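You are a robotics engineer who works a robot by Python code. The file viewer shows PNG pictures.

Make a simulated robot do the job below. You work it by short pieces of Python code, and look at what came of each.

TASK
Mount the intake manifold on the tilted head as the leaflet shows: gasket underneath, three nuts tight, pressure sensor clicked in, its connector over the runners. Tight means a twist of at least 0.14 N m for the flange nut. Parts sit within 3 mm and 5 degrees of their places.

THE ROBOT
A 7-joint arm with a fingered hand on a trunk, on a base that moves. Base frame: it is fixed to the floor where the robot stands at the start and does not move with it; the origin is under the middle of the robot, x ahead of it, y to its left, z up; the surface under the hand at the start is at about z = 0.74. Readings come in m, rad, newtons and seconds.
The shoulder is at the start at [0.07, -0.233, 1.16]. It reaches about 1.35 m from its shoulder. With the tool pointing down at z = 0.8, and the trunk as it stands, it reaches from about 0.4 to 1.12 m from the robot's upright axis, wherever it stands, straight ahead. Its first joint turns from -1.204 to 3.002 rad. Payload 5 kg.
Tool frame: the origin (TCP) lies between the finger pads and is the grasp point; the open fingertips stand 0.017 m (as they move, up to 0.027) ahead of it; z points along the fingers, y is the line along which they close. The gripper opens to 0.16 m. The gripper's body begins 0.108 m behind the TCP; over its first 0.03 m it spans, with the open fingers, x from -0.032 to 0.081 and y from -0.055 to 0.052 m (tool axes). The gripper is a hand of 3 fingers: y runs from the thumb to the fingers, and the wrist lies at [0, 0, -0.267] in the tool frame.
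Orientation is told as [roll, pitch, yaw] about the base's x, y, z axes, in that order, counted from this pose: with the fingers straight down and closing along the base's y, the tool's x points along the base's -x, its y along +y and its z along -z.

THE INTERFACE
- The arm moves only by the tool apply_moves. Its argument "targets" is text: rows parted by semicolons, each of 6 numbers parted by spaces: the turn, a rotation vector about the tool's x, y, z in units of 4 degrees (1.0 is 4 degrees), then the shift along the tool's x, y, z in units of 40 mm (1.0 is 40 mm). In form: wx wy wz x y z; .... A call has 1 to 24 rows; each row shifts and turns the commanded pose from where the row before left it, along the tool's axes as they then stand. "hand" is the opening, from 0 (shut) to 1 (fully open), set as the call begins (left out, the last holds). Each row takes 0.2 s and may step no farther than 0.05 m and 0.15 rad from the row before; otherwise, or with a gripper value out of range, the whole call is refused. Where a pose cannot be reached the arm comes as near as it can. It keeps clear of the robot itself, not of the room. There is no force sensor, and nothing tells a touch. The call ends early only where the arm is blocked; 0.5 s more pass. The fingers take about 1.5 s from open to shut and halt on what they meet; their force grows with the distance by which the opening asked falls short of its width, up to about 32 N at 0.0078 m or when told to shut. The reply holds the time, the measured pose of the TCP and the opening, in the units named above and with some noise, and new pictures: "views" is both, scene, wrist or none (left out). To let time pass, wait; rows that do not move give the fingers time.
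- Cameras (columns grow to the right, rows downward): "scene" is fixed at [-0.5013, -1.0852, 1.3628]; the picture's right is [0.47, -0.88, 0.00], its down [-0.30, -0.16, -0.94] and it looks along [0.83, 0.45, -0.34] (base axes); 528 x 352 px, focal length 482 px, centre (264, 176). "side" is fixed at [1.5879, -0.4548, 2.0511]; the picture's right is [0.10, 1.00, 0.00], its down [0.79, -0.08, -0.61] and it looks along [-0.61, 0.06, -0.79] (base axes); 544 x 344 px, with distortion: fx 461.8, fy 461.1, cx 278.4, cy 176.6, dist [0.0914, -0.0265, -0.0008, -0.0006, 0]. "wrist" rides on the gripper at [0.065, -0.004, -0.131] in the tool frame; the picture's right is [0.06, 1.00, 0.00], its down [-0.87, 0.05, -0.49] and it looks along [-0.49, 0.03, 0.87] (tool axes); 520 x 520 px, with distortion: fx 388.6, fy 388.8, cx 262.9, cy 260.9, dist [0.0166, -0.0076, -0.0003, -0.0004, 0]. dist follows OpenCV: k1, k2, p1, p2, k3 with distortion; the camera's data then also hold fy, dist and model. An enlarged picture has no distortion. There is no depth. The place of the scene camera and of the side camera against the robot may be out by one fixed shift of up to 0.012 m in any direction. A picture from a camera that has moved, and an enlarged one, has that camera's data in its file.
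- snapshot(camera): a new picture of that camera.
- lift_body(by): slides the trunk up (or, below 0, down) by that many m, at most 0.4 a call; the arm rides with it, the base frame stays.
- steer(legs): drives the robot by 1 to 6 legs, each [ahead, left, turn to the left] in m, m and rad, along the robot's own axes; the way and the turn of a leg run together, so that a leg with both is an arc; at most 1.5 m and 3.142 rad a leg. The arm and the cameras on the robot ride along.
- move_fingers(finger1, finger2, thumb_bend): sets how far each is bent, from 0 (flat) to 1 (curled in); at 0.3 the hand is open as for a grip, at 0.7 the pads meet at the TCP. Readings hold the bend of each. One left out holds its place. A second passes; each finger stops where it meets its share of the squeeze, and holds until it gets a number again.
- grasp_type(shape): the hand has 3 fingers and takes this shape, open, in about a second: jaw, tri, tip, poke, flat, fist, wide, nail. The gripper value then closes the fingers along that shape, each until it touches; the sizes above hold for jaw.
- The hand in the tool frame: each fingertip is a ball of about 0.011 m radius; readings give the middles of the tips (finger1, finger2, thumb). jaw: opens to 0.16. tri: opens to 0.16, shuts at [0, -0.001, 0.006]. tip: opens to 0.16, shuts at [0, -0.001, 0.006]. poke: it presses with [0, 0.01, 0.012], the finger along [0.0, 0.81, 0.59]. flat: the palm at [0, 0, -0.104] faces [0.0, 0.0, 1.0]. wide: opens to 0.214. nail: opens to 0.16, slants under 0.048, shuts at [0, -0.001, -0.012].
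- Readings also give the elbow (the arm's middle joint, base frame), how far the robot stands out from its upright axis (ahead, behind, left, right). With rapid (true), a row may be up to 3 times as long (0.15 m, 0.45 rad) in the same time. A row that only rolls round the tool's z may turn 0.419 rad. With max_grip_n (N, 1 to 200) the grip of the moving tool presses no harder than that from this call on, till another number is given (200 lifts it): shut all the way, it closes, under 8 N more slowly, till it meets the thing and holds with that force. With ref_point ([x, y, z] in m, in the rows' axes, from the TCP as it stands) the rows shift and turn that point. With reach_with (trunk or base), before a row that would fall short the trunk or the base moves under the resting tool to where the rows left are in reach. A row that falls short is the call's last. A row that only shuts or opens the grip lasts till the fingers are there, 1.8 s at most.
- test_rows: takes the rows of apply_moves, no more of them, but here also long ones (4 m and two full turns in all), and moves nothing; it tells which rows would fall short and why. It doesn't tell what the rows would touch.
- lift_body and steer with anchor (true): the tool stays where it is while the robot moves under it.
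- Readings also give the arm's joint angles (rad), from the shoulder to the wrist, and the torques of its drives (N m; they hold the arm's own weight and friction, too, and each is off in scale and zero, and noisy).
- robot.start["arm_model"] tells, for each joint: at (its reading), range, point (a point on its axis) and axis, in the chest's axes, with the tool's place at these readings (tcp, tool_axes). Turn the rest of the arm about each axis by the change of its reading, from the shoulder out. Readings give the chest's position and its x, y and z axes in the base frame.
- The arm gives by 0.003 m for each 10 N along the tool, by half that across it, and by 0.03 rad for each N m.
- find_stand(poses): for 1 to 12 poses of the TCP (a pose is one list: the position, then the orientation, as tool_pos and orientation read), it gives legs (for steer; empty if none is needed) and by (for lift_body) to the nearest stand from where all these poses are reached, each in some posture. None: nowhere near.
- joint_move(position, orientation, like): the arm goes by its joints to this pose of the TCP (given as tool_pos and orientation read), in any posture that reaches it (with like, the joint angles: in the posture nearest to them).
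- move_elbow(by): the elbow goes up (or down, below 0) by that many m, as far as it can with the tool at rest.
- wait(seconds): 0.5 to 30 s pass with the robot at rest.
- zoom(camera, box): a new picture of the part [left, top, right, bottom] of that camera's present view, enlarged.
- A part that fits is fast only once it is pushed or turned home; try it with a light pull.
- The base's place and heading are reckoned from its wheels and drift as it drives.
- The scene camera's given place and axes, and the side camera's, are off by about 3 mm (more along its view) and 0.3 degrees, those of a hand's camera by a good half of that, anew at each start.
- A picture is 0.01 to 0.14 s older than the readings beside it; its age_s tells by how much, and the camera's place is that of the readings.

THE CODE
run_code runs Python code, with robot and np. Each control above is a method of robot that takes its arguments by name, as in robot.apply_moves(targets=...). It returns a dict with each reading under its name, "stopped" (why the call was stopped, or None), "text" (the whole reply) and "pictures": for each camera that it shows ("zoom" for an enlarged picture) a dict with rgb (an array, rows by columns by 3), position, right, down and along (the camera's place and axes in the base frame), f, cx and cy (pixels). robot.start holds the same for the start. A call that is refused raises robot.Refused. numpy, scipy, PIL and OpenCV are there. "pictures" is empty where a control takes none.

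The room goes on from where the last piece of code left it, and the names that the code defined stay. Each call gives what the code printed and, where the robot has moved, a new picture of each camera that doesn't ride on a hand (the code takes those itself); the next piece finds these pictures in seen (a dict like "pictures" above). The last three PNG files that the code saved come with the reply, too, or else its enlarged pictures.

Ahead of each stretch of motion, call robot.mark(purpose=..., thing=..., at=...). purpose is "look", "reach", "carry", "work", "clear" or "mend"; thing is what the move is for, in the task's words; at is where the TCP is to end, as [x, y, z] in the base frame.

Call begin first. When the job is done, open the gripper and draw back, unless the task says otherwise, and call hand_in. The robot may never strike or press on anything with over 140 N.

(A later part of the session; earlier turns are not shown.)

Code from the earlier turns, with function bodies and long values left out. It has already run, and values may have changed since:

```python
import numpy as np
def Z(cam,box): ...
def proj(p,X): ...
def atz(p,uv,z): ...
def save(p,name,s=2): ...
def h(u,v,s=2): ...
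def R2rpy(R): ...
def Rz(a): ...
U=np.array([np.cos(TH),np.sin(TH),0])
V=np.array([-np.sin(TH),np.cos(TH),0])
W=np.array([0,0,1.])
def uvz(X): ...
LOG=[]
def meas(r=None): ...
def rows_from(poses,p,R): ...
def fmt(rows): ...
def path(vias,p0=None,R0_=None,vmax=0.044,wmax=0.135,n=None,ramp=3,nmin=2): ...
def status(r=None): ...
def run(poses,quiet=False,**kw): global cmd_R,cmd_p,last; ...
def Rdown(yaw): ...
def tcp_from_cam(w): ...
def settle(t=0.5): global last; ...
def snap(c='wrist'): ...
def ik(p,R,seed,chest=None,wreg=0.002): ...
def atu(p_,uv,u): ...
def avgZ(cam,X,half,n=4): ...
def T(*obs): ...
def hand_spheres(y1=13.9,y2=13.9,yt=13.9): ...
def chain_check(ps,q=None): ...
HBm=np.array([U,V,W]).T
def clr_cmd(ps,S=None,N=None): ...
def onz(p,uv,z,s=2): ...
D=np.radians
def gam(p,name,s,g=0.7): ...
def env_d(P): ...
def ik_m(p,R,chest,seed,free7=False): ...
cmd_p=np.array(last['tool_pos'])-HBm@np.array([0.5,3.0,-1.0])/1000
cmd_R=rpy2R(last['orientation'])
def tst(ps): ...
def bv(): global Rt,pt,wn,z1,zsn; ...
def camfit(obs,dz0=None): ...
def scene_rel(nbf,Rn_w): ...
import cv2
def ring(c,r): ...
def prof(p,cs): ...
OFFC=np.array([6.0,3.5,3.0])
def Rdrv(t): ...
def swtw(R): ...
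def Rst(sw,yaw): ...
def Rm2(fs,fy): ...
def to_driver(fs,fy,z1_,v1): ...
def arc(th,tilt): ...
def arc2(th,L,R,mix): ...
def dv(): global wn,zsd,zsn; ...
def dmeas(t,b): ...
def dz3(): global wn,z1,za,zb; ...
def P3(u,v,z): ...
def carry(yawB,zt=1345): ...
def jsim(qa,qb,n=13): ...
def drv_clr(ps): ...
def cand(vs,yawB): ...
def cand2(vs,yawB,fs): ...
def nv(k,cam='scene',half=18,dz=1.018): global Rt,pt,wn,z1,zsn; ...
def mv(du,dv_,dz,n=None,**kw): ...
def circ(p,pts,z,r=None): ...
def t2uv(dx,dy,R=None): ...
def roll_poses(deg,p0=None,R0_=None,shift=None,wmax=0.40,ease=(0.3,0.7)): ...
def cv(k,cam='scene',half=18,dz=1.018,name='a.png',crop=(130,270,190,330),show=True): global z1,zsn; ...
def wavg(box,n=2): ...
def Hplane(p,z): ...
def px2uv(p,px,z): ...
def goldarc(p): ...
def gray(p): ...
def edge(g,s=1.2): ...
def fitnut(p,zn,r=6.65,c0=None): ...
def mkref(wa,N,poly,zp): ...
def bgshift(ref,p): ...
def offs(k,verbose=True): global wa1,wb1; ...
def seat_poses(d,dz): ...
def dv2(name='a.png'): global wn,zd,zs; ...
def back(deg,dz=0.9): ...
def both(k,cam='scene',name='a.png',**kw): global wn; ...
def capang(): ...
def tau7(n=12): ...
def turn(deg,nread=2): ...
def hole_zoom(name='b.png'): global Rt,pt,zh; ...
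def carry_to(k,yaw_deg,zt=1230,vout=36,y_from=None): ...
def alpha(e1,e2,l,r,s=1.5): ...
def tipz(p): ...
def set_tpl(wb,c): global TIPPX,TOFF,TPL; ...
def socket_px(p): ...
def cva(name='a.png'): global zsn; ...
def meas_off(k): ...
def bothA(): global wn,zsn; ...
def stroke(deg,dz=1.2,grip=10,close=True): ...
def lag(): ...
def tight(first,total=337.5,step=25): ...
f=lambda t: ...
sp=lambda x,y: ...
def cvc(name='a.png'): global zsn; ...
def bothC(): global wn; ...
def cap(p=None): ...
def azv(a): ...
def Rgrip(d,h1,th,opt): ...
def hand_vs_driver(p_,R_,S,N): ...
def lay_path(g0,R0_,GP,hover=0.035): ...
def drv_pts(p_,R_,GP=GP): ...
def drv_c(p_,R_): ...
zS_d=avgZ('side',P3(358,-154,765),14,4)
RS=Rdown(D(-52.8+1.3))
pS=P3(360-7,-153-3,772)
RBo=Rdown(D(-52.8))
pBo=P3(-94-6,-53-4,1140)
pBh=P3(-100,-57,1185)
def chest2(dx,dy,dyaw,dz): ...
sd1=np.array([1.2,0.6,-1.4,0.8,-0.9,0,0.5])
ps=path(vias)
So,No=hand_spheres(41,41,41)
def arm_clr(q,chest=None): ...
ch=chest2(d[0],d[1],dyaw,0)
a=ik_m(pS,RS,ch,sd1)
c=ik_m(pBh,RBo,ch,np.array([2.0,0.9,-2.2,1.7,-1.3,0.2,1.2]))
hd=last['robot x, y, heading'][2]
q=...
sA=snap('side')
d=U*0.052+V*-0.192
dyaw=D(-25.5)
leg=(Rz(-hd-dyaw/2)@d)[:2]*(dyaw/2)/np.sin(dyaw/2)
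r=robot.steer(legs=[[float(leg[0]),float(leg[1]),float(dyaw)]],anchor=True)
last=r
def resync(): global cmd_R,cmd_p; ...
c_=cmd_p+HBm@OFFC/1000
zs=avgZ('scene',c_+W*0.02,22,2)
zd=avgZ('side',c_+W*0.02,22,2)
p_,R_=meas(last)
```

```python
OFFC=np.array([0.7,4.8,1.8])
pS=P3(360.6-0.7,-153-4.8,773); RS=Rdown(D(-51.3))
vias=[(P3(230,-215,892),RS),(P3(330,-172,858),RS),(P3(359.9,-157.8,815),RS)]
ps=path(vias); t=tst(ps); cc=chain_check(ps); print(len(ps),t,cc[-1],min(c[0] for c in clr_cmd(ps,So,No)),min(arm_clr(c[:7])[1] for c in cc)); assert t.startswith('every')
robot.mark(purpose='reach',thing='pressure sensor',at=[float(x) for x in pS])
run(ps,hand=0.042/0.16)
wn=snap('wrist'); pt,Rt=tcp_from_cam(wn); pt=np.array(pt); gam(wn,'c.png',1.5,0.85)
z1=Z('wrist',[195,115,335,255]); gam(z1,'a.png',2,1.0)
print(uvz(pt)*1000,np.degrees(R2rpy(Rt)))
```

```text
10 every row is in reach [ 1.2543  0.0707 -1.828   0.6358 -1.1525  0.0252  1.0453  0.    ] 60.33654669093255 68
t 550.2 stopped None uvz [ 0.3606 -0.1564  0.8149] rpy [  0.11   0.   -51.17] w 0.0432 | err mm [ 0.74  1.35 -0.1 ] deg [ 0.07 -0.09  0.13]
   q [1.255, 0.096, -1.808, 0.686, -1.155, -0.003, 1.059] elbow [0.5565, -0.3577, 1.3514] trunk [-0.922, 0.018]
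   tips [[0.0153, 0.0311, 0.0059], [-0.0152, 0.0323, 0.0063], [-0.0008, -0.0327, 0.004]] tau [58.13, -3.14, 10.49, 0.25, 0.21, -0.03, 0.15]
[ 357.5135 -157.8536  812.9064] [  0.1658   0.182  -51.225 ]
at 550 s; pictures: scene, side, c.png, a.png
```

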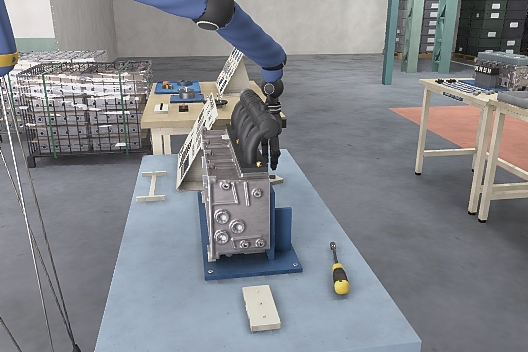

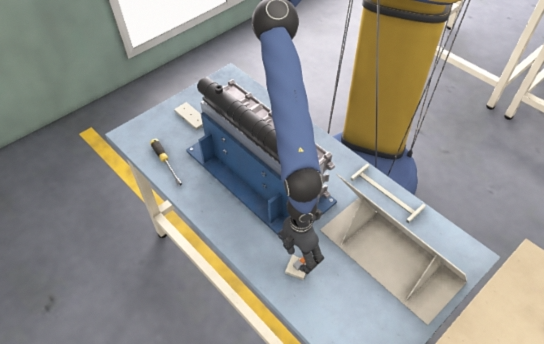

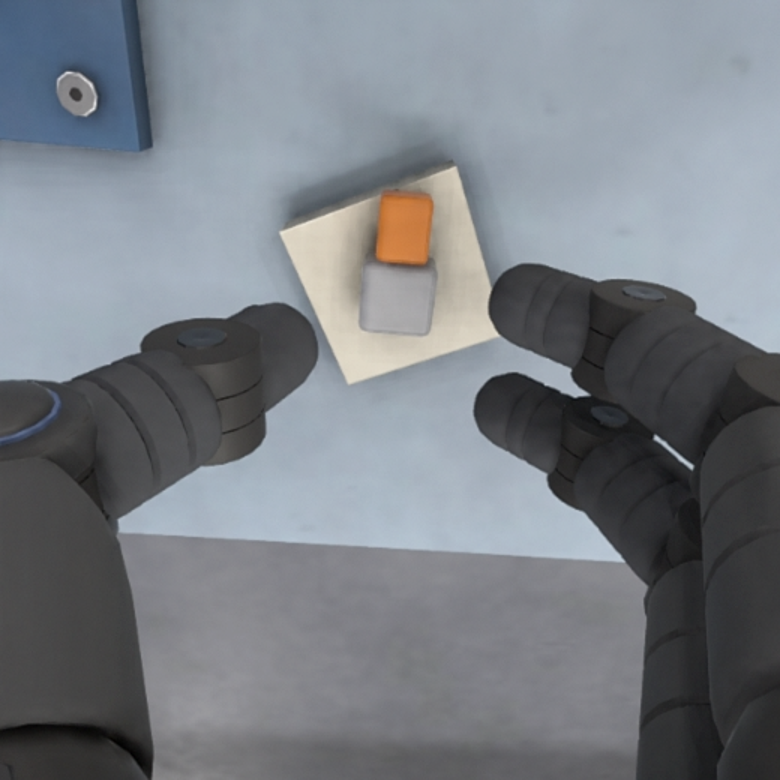

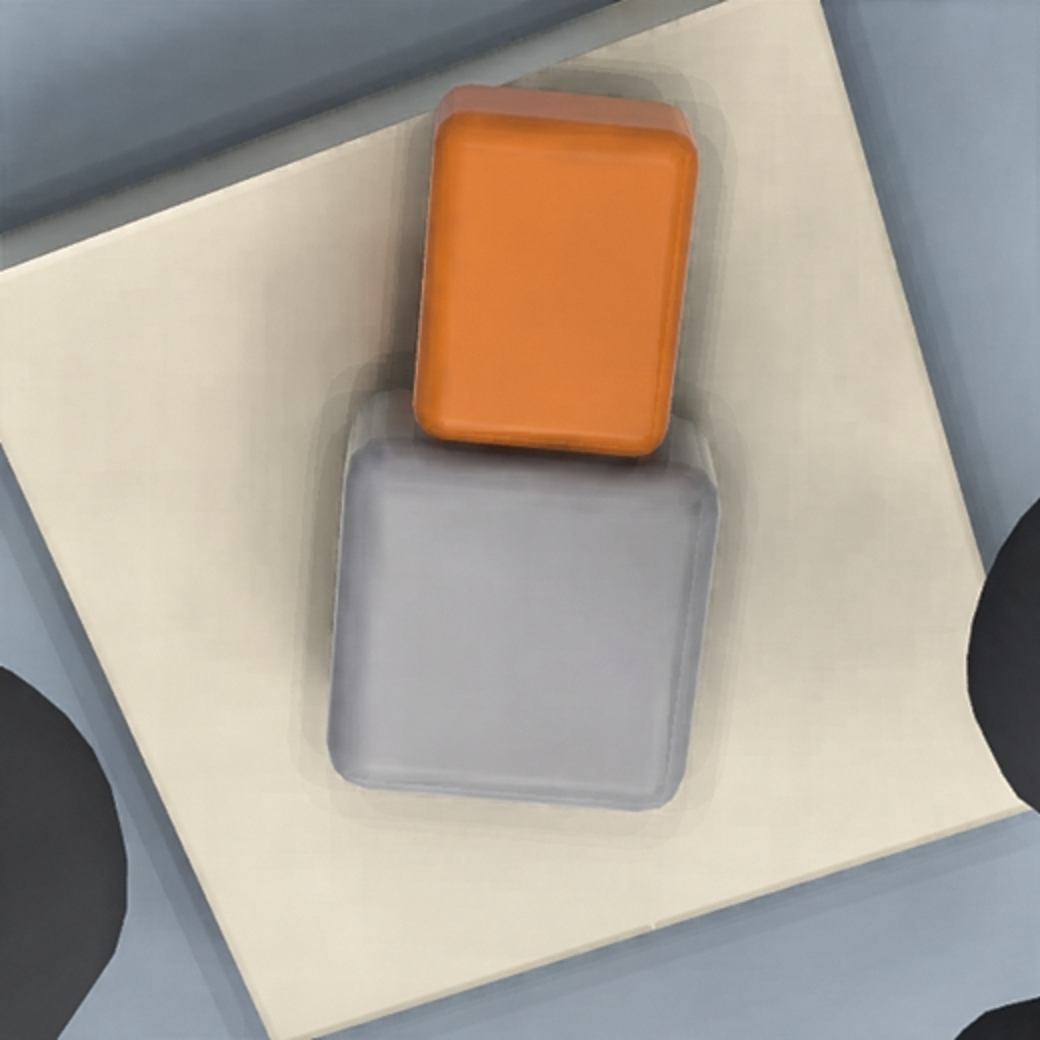

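```python
Hc=np.array([uvz(atz(zS_d,h(*c),0.7572))*1000 for c in [(427,99),(872,261),(707,672),(253,500)]]); print(np.round(Hc,1),np.round(np.linalg.norm(Hc-np.roll(Hc,1,0),axis=1),2),Hc.mean(0))
for z_ in (56,59,62):
    a,b,c=[onz(wn,x,z_,1.5) for x in [(279.5,231),(456.5,165),(349,383.5)]]; print(z_,round(np.linalg.norm(a-b),2),round(np.linalg.norm(a-c),2),round(np.linalg.norm(b-c)/2**.5,2),np.round((b+c)/2,2))
for z_ in (44,46):
    Lq=[onz(z1,x,z_) for x in [(343,480),(329,740)]]; Rq=[onz(z1,x,z_) for x in [(718,505),(684,780)]]; Bq=[onz(z1,x,z_) for x in [(370,789),(620,809)]]; Fq=[onz(z1,x,z_) for x in [(375,440),(680,463)]]
    print(z_,'L',np.round(Lq,1).tolist(),'R',np.round(Rq,1).tolist(),'B',np.round(Bq,1).tolist(),'F',np.round(Fq,1).tolist())
    print('  conn',np.round([onz(z1,x,z_) for x in [(434,140),(414,410),(697,160),(668,430)]],1).tolist())
zs=avgZ('scene',P3(360,-153,790),14,3); gam(zs,'a.png',2,0.8)
p_,R_=meas(last)
for f_ in last['fingertips']:
    X=p_+R_@np.array(f_); print(uvz(X)*1000,proj(zs,X+HBm@np.array([0.5,4,2.7])/1000)*2)
```

```text
[[ 320.5 -137.9  757.2]
 [ 374.9 -112.6  757.2]
 [ 400.5 -167.1  757.2]
 [ 345.8 -192.2  757.2]] [59.88 60.01 60.15 60.1 ] [ 360.4332 -152.4593  757.2   ]
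56 58.74 58.81 58.68 [ 1.18 -0.32 56.  ]
59 59.68 59.75 59.62 [ 0.14 -0.24 59.  ]
62 60.63 60.69 60.56 [-0.9  -0.16 62.  ]
44 L [[9.5, -11.9, 44.0], [-8.0, -12.2, 44.0]] R [[9.3, 11.6, 44.0], [-9.4, 11.2, 44.0]] B [[-11.3, -9.4, 44.0], [-11.7, 7.1, 44.0]] F [[12.1, -10.0, 44.0], [11.9, 8.9, 44.0]]
  conn [[30.3, -7.3, 44.0], [14.2, -7.7, 44.0], [30.2, 8.2, 44.0], [13.9, 8.0, 44.0]]
46 L [[8.8, -12.0, 46.0], [-8.9, -12.3, 46.0]] R [[8.7, 11.7, 46.0], [-10.2, 11.3, 46.0]] B [[-12.2, -9.5, 46.0], [-12.6, 7.3, 46.0]] F [[11.5, -10.1, 46.0], [11.3, 9.1, 46.0]]
  conn [[29.9, -7.3, 46.0], [13.6, -7.7, 46.0], [29.8, 8.4, 46.0], [13.3, 8.2, 46.0]]
[ 391.3006 -140.2678  809.0622] [376.5806 144.5003]
[ 393.371  -170.7211  808.6646] [581.5804 132.5056]
[ 327.9822 -158.1816  810.8346] [574.2154 266.8964]
at 550 s; pictures: a.png
```

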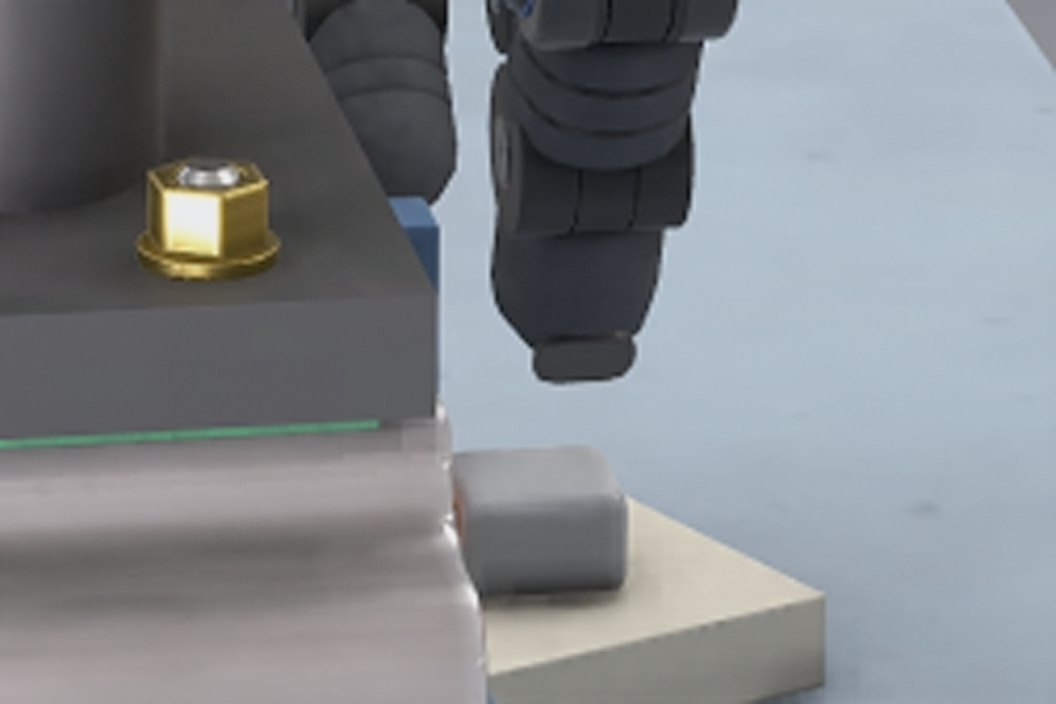

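```python
wS0=(z1,wn)
p_=cmd_p+cmd_R@np.array([-0.3,0,41.3])/1000
run(path([(p_,cmd_R)],n=5))
wn=snap('wrist'); pt,Rt=tcp_from_cam(wn); pt=np.array(pt)
z1=Z('wrist',[180,130,360,310]); gam(z1,'a.png',2,0.9)
zs=avgZ('scene',P3(360,-153,775),12,3); gam(zs,'b.png',2,0.8)
```

```text
t 551.5 stopped None uvz [ 0.3602 -0.1583  0.7728] rpy [  0.11   0.11 -51.17] w 0.0432 | err mm [ 0.34 -0.19 -0.9 ] deg [ 0.16 -0.02  0.13]
   q [1.206, 0.03, -1.833, 0.531, -1.115, 0.035, 0.988] elbow [0.565, -0.3235, 1.3227] trunk [-0.922, 0.018]
   tips [[0.0153, 0.0311, 0.0059], [-0.0152, 0.0323, 0.0063], [-0.0008, -0.0327, 0.004]] tau [58.24, -3.74, 9.13, 0.39, 0.38, -0.2, 0.14]
at 552 s; pictures: scene, side, a.png, b.png
```

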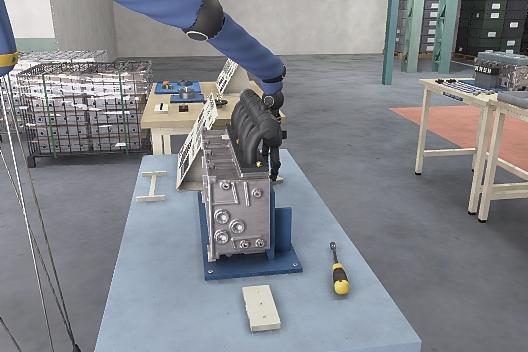

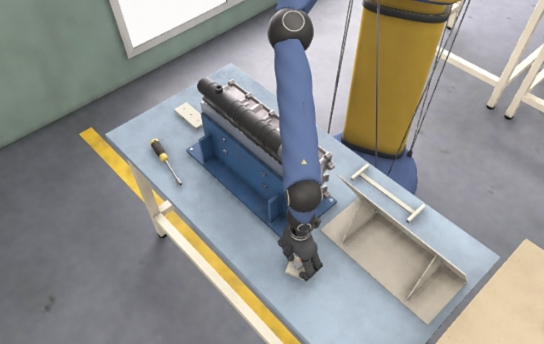

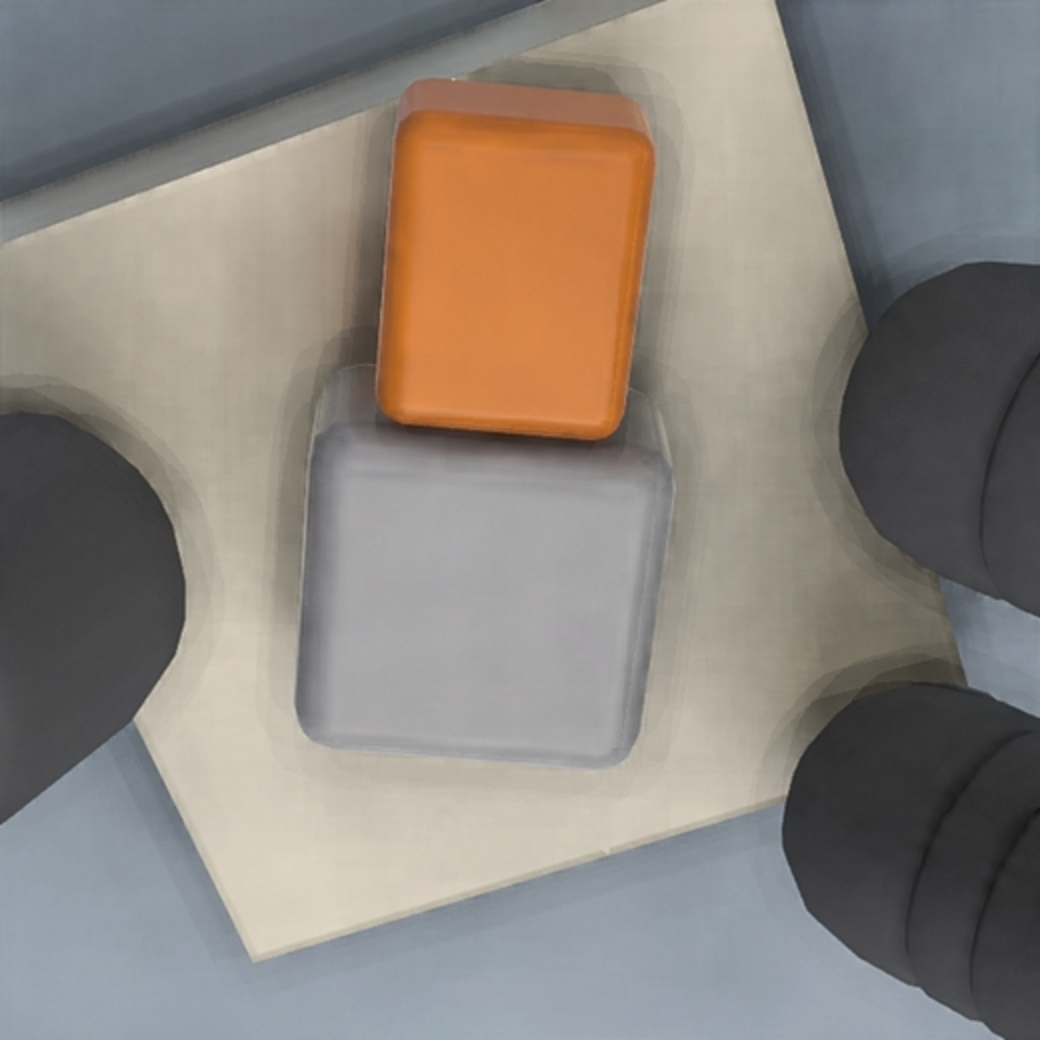

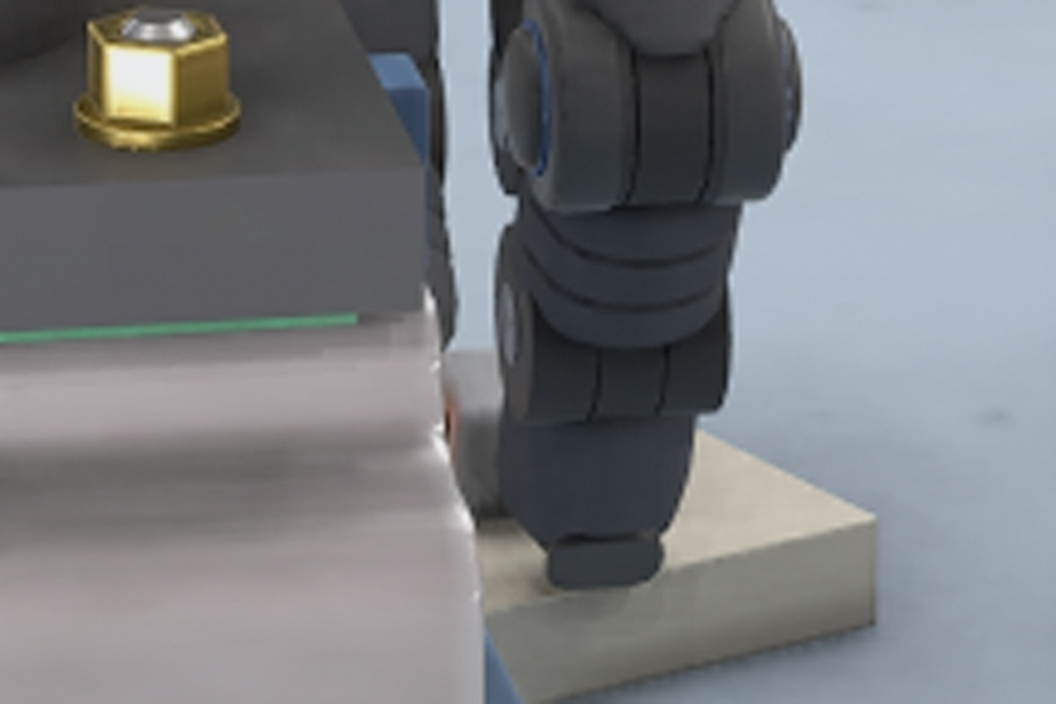

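```python
for u_ in (316,319,322): print(uvz(atu(zs,h(605,588),u_/1000))*1000)
print(uvz(atu(zs,h(876,518),0.3458))*1000)
for z_ in (3,5):
    print(z_,np.round([onz(z1,x,z_) for x in [(313,460),(296,700),(671,490),(640,735),(330,748),(600,768),(345,425),(640,450)]],1).tolist())
print(onz(z1,(255,962),18), 'was', onz(wS0[1],(349,383.5),60,1.5))
```

```text
[ 316.     -154.8362  760.2101]
[ 319.     -155.3738  759.057 ]
[ 322.     -155.9113  757.9039]
[ 345.8    -193.9179  755.9826]
3 [[11.2, -12.6, 3.0], [-6.2, -13.3, 3.0], [10.6, 10.4, 3.0], [-7.5, 10.2, 3.0], [-9.8, -10.9, 3.0], [-10.2, 7.7, 3.0], [13.7, -10.6, 3.0], [13.2, 8.2, 3.0]]
5 [[10.4, -12.7, 5.0], [-7.3, -13.4, 5.0], [9.7, 10.7, 5.0], [-8.6, 10.4, 5.0], [-10.9, -10.9, 5.0], [-11.3, 7.9, 5.0], [12.9, -10.7, 5.0], [12.4, 8.4, 5.0]]
[-38.3681 -16.9062  18.    ] was [-61.1109 -21.3265  60.    ]
at 552 s; pictures: none, as the robot has not moved
```

```python
p_=cmd_p+cmd_R@np.array([1.0,-0.7,1.0])/1000
run([(p_,cmd_R),(p_,cmd_R),(p_,cmd_R)],hand=0,max_grip_n=6)
if last['width']>0.026: settle(0.5); print(last['width'])
wn=snap('wrist'); pt,Rt=tcp_from_cam(wn); pt=np.array(pt)
z1=Z('wrist',[180,130,360,310]); gam(z1,'a.png',1.5,0.9)
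```

```text
t 552.6 stopped None uvz [ 0.3597 -0.1556  0.7723] rpy [  0.11   0.   -51.17] w 0.0235 | err mm [ 0.48  1.54 -0.4 ] deg [ 0.07 -0.09  0.13]
   q [1.204, 0.035, -1.831, 0.539, -1.114, 0.03, 0.991] elbow [0.564, -0.3211, 1.3216] trunk [-0.922, 0.018]
   tips [[0.0153, 0.0205, 0.0064], [-0.0149, 0.0226, 0.006], [-0.0002, -0.0233, 0.0051]] tau [58.82, -3.43, 10.04, 0.49, 0.14, 0.11, -0.06]
at 553 s; pictures: scene, side, a.png
```

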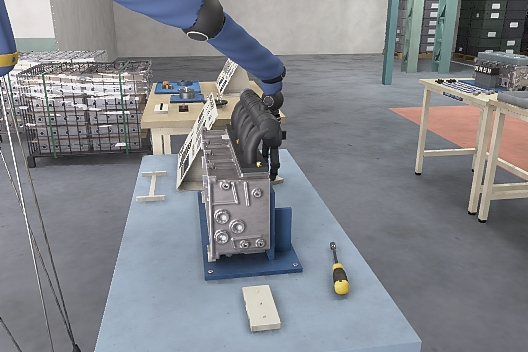

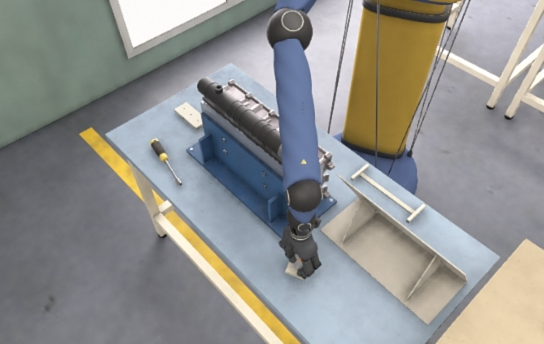

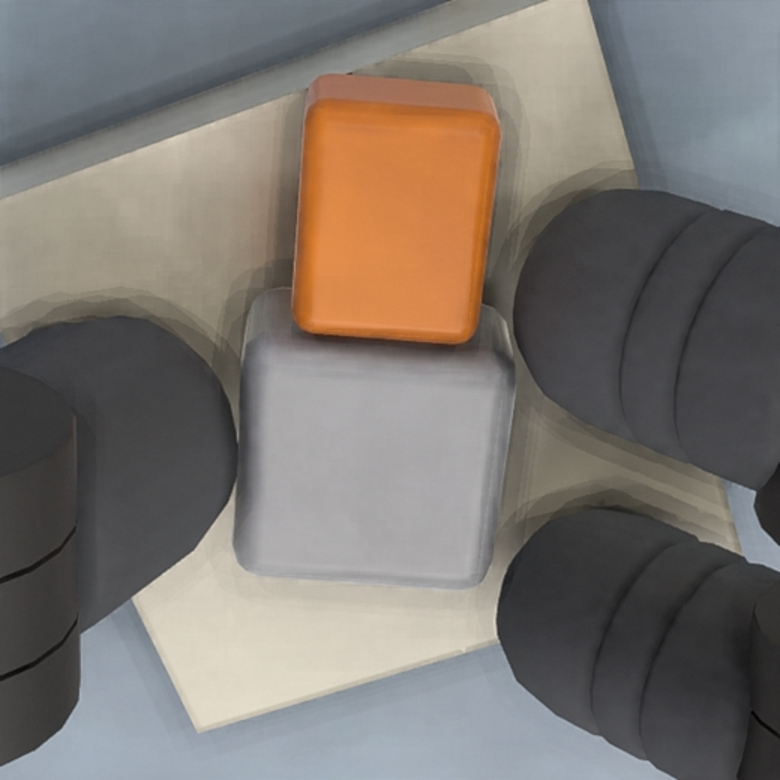

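```python
robot.mark(purpose='carry',thing='pressure sensor',at=[float(x) for x in pBo])
p0_=cmd_p.copy()
run([(p0_+W*z_/1000,cmd_R) for z_ in (3,9,17,28,38,43)])
wn=snap('wrist'); pt,Rt=tcp_from_cam(wn); pt=np.array(pt)
z1=Z('wrist',[180,130,360,310]); gam(z1,'a.png',1.5,0.9)
zs=avgZ('scene',P3(360,-153,790),14,3); gam(zs,'b.png',2,0.7)
zd=avgZ('side',P3(360,-153,785),16,3); gam(zd,'c.png',2,0.7)
```

```text
t 554.3 stopped None uvz [ 0.3581 -0.1578  0.8155] rpy [  0.11   0.   -51.17] w 0.0208 | err mm [-1.07 -0.68 -0.2 ] deg [ 0.07 -0.09  0.13]
   q [1.251, 0.099, -1.789, 0.684, -1.164, -0.019, 1.049] elbow [0.5547, -0.3619, 1.3501] trunk [-0.922, 0.018]
   tips [[0.0148, 0.0195, 0.0068], [-0.0152, 0.0198, 0.0062], [0.0002, -0.0219, 0.0049]] tau [60.15, -1.77, 12.7, 0.63, 0.25, -0.28, 0.24]
at 554 s; pictures: scene, side, a.png, b.png, c.png
```

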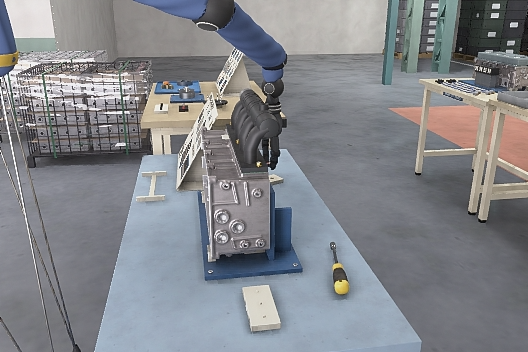

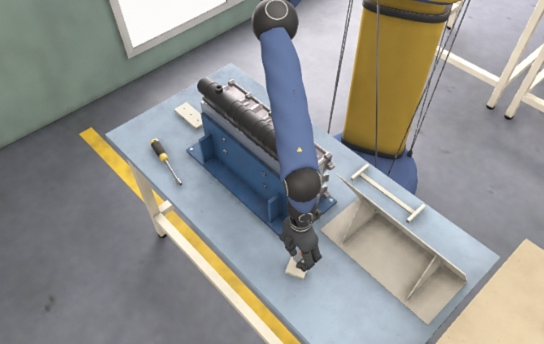

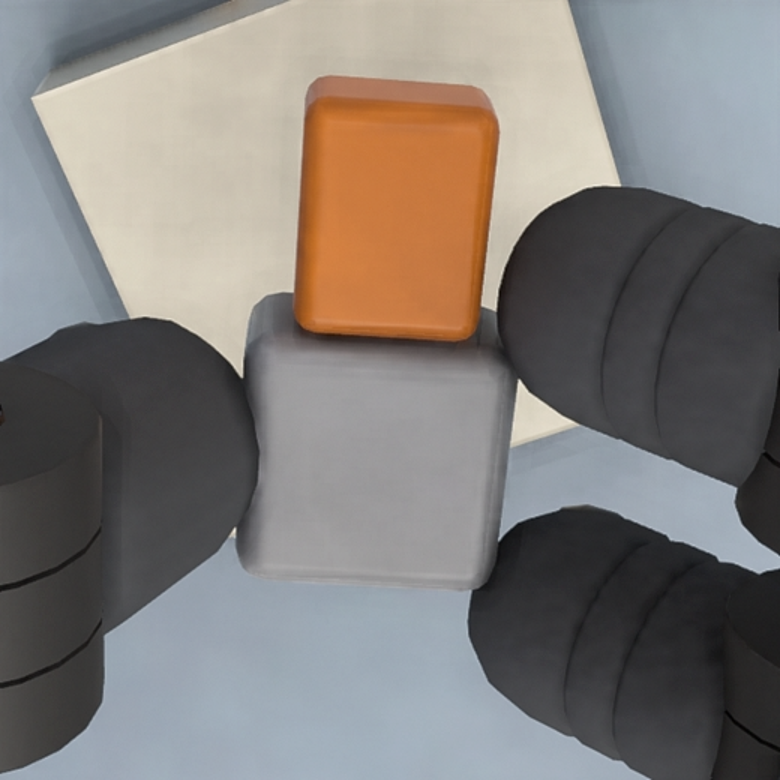

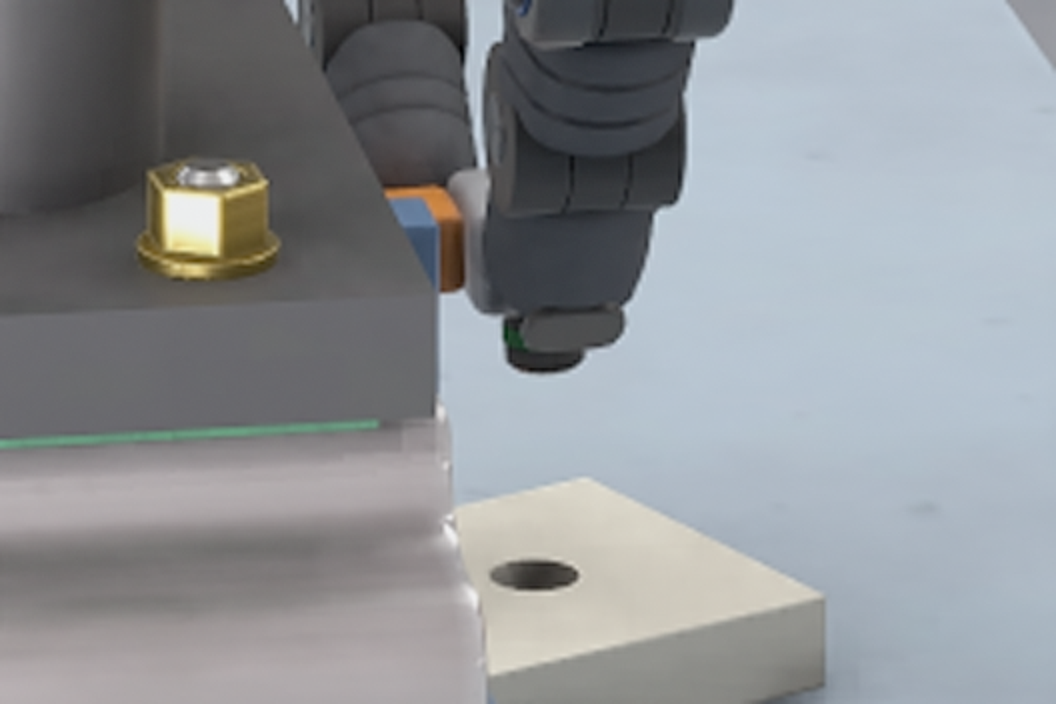

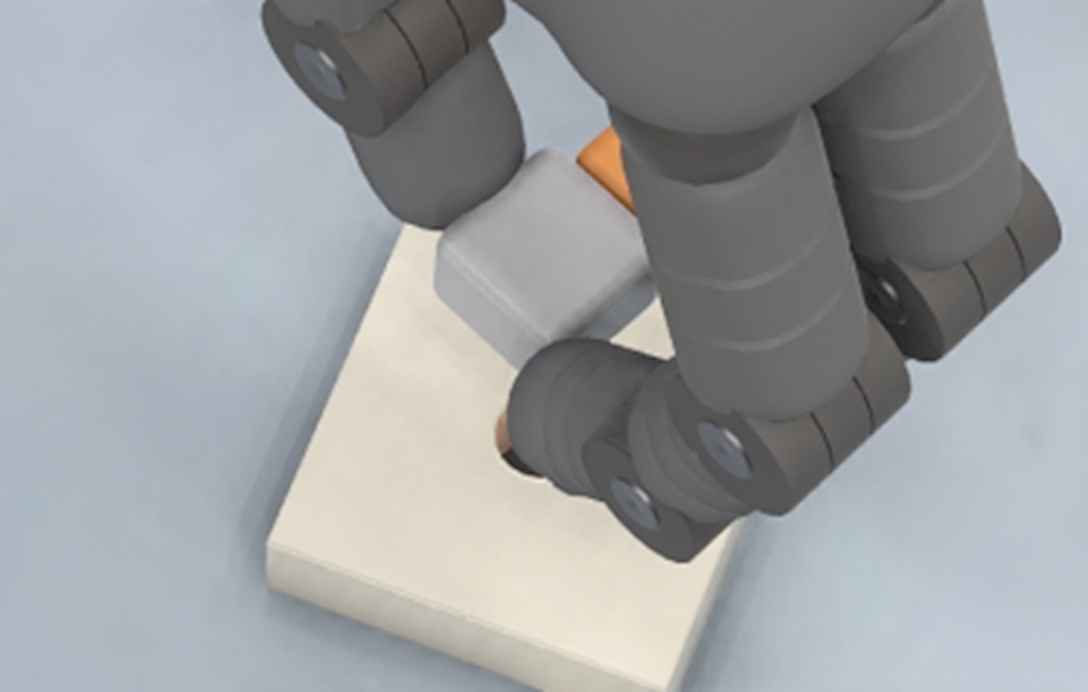

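```python
def orange_geom(p):
    rgb=np.asarray(p['rgb'],np.float32); g=cv2.GaussianBlur((rgb[...,0]-rgb[...,2])/(rgb.sum(2)+20),(0,0),0.8); m=(g>0.2).astype(np.uint8)
    n,lab,st,ce=cv2.connectedComponentsWithStats(m); i=1+np.argmax(st[1:,4]); m=lab==i
    ys=np.arange(st[i,1],st[i,1]+st[i,3]); y0_,y1_=ys[0]+0.35*len(ys),ys[0]+0.8*len(ys)
    def ed_(y,side):
        xs=np.where(m[y])[0]; x=xs[0] if side<0 else xs[-1]; a,b=g[y,x],g[y,x+side]; return x+side*(a-0.2)/(a-b)
    yy=np.arange(int(y0_),int(y1_)); Lx=np.polyfit(yy,[ed_(y,-1) for y in yy],1); Rx=np.polyfit(yy,[ed_(y,1) for y in yy],1)
    out=[]
    for z_ in (0,10):
        P=[onz(p,(np.polyval(c,y),y),z_,1) for c in (Lx,Rx) for y in (y0_,y1_)]; out.append(np.array(P))
    w0_,w1_=[(o[2,1]+o[3,1]-o[0,1]-o[1,1])/2 for o in out]; zc=(16-w0_)/(w1_-w0_)*10; o=out[0]+(out[1]-out[0])*zc/10
    yaw=np.degrees(np.arctan2((o[0,1]-o[1,1]+o[2,1]-o[3,1]),(o[0,0]-o[1,0]+o[2,0]-o[3,0])))
    return dict(z=round(zc,2),y=round(o[:,1].mean(),2),yaw=round(yaw,2),area=int(st[i,4]),c=np.round(ce[i],1))
print(orange_geom(z1)); zS_grip=z1
ptk,Rtk=pt,Rt; pt,Rt=tcp_from_cam(wS0[1]); pt=np.array(pt); print('hover',orange_geom(wS0[0]),'holder at 60'); pt,Rt=ptk,Rtk
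print('stem bottom',uvz(atu(zs,h(544,359),0.359))*1000,'hole',uvz(atu(zs,h(534,576),0.3604))*1000)
zBs=avgZ('scene',P3(-94,-53,1120),14,3); zBd=avgZ('side',P3(-94,-53,1120),14,3)
gam({'rgb':np.concatenate([zBs['rgb'][4:348,89:439],zBd['rgb'][:344,97:447]],1)},'c.png',2,0.65)
```

```text
{'z': np.float64(6.9), 'y': np.float64(0.34), 'yaw': np.float64(0.38), 'area': 21072, 'c': array([262.6, 140.9])}
hover {'z': np.float64(47.71), 'y': np.float64(0.38), 'yaw': np.float64(1.57), 'area': 21497, 'c': array([276.4, 140.8])} holder at 60
stem bottom [ 359.     -155.2947  789.3133] hole [ 360.4    -154.2776  755.78  ]
at 554 s; pictures: c.png
```

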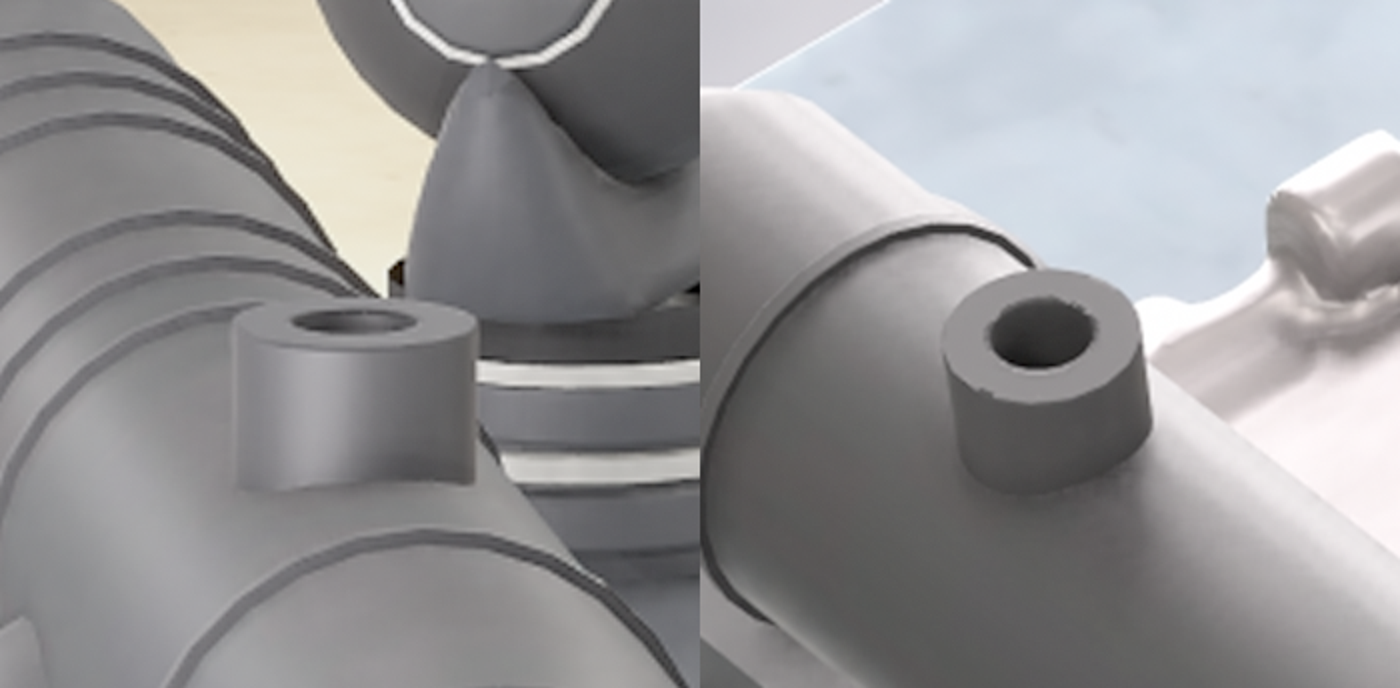

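```python
import inspect
gam(zBs,'a.png',2); gam(zBd,'b.png',2)
print(zBs['rgb'].shape,zBd['rgb'].shape)
print(T((zBs,(266.5,165)),(zBd,(269,167.5))))
from PIL import Image
import os
print(os.getcwd())
Image.open('/workdir/runs/start0/leaf.png').save('c.png')
```

```text
(352, 528, 3) (346, 544, 3)
(array([ -93.6,  -53.6, 1122.1]), [array([1. , 0.4]), array([ 0.3, -0.1])])
/workdir/runs/start0
at 554 s; pictures: a.png, b.png, c.png
```

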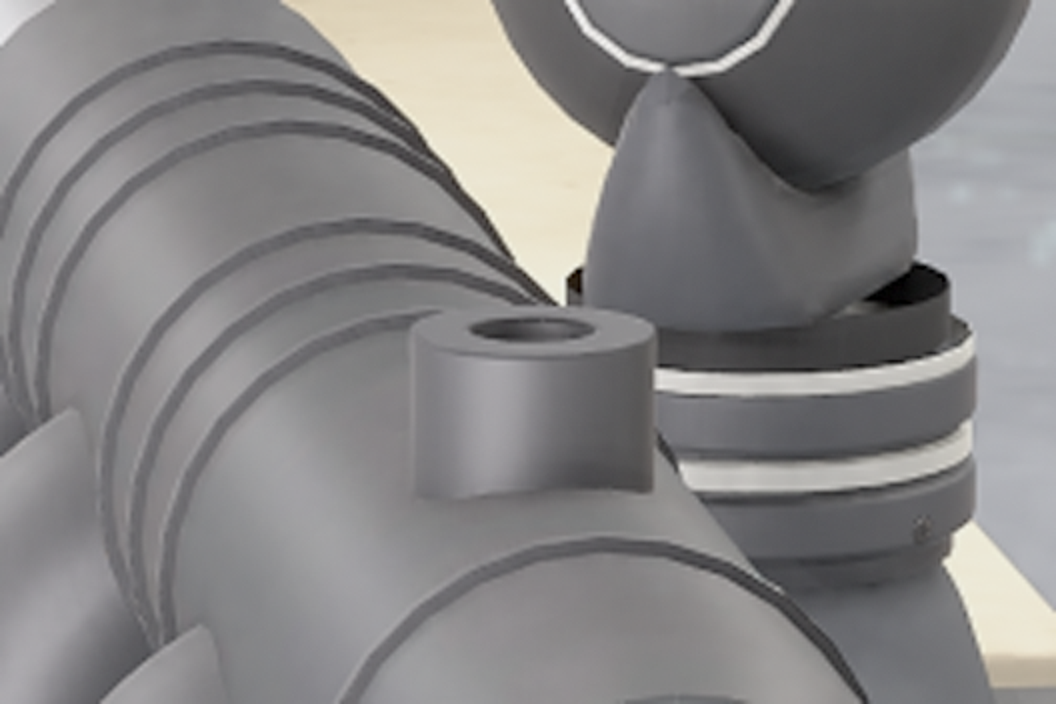

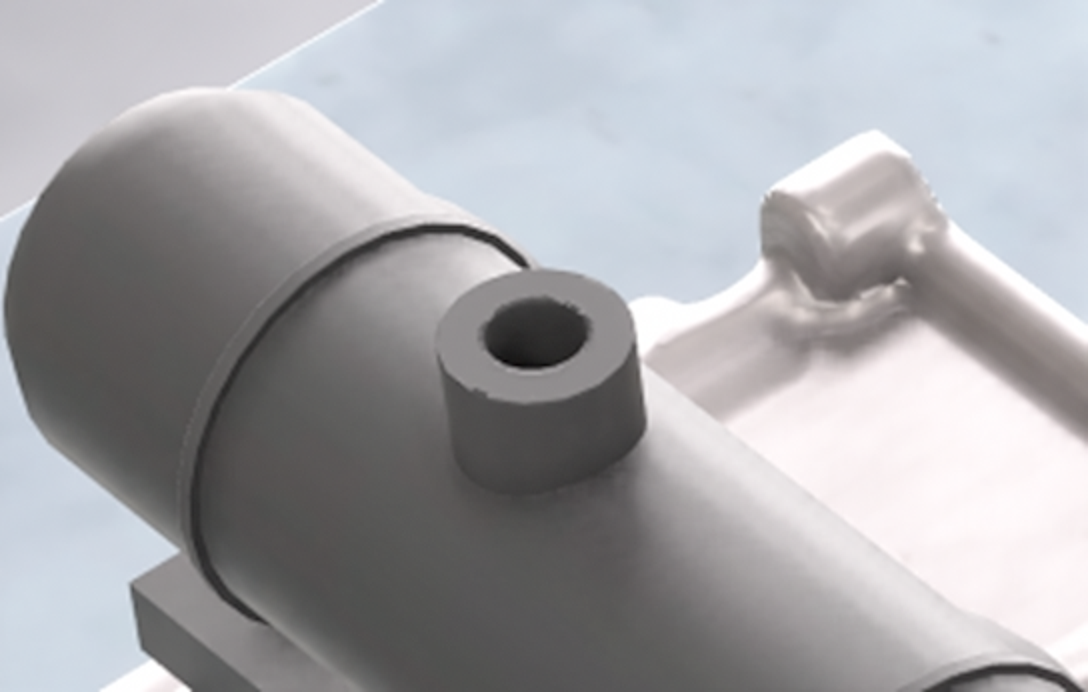

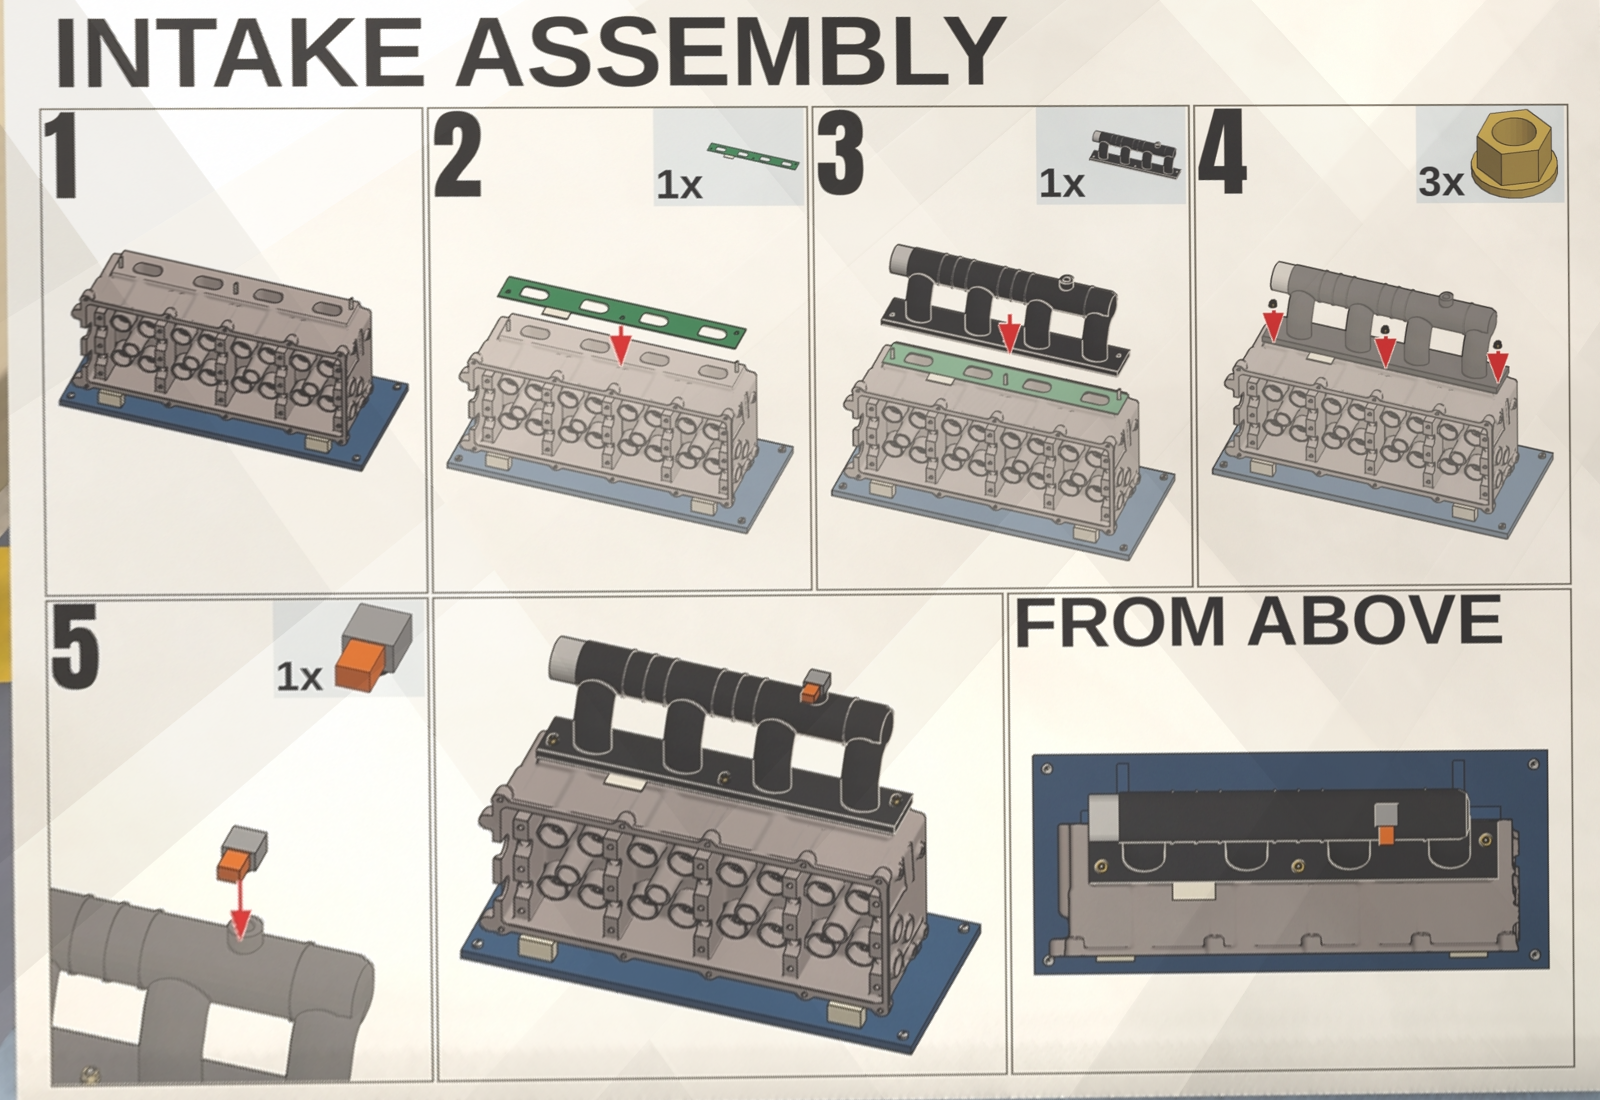

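```python
BOSS=np.array([-93.6,-53.6,1122.1])
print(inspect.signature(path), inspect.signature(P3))
Rb=Rdown(np.radians(-52.8-0.3))
print(np.degrees(np.arctan2(*(HBm.T@Rb)[1::-1,0])), np.degrees(np.arctan2(*(HBm.T@cmd_R)[1::-1,0])), uvz(cmd_p)*1000)
hv=BOSS+np.array([0,0,29+14])-OFFC
vias=[(P3(345,-165,980),cmd_R),(P3(290,-150,1130),cmd_R),(P3(170,-110,1192),Rb),(P3(-20,-68,1195),Rb),(P3(*hv),Rb)]
ps=path(vias,n=24,ramp=4)
Sx,Nx=hand_spheres(21,21,22)
Sx=np.r_[Sx,[[0,0,20,14],[22,0,12,12]]]; Nx=Nx+['sens','conn']
cc=chain_check(ps); cl=clr_cmd(ps,Sx,Nx)
pp=cmd_p
for (p,R),c,k in zip(ps,cc,cl):
    print(np.round(uvz(p)*1000),round(np.linalg.norm(p-pp)*1000),np.round(c,2),k,arm_clr(c[:7])); pp=p
print(robot.test_rows(targets=fmt(rows_from(ps,cmd_p,cmd_R)))['text'])
```

```text
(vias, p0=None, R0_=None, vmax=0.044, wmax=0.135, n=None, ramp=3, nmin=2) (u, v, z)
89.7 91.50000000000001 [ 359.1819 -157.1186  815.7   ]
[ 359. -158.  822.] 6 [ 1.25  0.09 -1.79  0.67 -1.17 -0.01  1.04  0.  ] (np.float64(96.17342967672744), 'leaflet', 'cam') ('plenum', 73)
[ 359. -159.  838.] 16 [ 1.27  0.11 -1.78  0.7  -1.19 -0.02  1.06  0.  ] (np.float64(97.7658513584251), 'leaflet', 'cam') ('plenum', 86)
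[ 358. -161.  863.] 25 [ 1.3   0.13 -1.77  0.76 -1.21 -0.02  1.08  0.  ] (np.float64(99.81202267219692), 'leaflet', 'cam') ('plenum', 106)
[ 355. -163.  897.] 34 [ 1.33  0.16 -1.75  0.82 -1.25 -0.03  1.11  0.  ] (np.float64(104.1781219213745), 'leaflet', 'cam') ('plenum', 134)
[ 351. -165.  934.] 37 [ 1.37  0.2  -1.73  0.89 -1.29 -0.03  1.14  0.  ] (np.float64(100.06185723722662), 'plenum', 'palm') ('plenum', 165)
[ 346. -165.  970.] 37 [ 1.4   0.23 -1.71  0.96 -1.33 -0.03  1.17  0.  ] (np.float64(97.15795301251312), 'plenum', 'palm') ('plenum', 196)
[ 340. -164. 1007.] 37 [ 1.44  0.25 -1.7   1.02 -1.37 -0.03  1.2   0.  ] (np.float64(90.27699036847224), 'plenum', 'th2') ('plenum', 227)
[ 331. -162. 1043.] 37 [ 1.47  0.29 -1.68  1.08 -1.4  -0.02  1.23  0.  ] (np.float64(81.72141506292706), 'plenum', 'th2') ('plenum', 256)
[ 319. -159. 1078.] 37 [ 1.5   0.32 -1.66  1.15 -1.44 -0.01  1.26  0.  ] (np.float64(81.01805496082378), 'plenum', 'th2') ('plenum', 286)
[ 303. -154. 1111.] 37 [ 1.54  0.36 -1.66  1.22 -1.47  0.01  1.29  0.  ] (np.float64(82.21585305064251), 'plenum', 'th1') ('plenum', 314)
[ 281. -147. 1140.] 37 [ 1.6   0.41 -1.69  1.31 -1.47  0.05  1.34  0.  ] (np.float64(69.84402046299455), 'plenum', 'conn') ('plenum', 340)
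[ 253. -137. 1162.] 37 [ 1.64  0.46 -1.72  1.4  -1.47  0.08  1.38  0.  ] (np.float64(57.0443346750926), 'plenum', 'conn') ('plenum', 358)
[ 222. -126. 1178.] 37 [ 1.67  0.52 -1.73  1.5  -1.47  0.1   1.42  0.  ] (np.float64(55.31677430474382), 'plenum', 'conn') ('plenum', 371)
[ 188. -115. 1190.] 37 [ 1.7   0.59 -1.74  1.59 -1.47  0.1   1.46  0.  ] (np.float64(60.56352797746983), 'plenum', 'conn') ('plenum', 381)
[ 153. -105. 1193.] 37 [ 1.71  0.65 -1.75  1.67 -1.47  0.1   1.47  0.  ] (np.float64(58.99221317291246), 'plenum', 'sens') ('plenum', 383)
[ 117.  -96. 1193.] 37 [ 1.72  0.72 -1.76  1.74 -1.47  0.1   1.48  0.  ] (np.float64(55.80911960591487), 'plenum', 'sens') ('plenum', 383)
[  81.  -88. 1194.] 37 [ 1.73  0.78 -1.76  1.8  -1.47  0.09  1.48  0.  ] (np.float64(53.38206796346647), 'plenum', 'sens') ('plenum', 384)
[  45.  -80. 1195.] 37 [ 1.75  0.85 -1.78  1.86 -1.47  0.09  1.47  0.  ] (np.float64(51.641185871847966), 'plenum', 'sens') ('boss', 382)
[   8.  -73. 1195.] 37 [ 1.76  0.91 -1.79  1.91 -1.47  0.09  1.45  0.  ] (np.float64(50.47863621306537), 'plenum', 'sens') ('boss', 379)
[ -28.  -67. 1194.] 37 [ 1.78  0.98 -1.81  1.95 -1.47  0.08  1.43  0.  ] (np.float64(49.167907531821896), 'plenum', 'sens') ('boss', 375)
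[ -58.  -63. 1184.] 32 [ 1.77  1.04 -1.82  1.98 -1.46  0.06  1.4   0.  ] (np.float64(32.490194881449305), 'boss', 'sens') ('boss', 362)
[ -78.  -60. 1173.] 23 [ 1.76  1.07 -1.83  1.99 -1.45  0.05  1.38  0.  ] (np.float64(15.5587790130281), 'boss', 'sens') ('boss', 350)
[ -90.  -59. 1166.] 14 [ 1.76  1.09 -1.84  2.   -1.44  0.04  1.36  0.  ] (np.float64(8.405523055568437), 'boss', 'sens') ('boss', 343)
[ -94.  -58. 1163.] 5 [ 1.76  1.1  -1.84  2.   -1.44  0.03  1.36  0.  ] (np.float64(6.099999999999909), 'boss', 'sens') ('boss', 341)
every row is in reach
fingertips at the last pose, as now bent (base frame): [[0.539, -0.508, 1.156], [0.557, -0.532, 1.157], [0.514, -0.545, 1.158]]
at 554 s; pictures: scene, side
```

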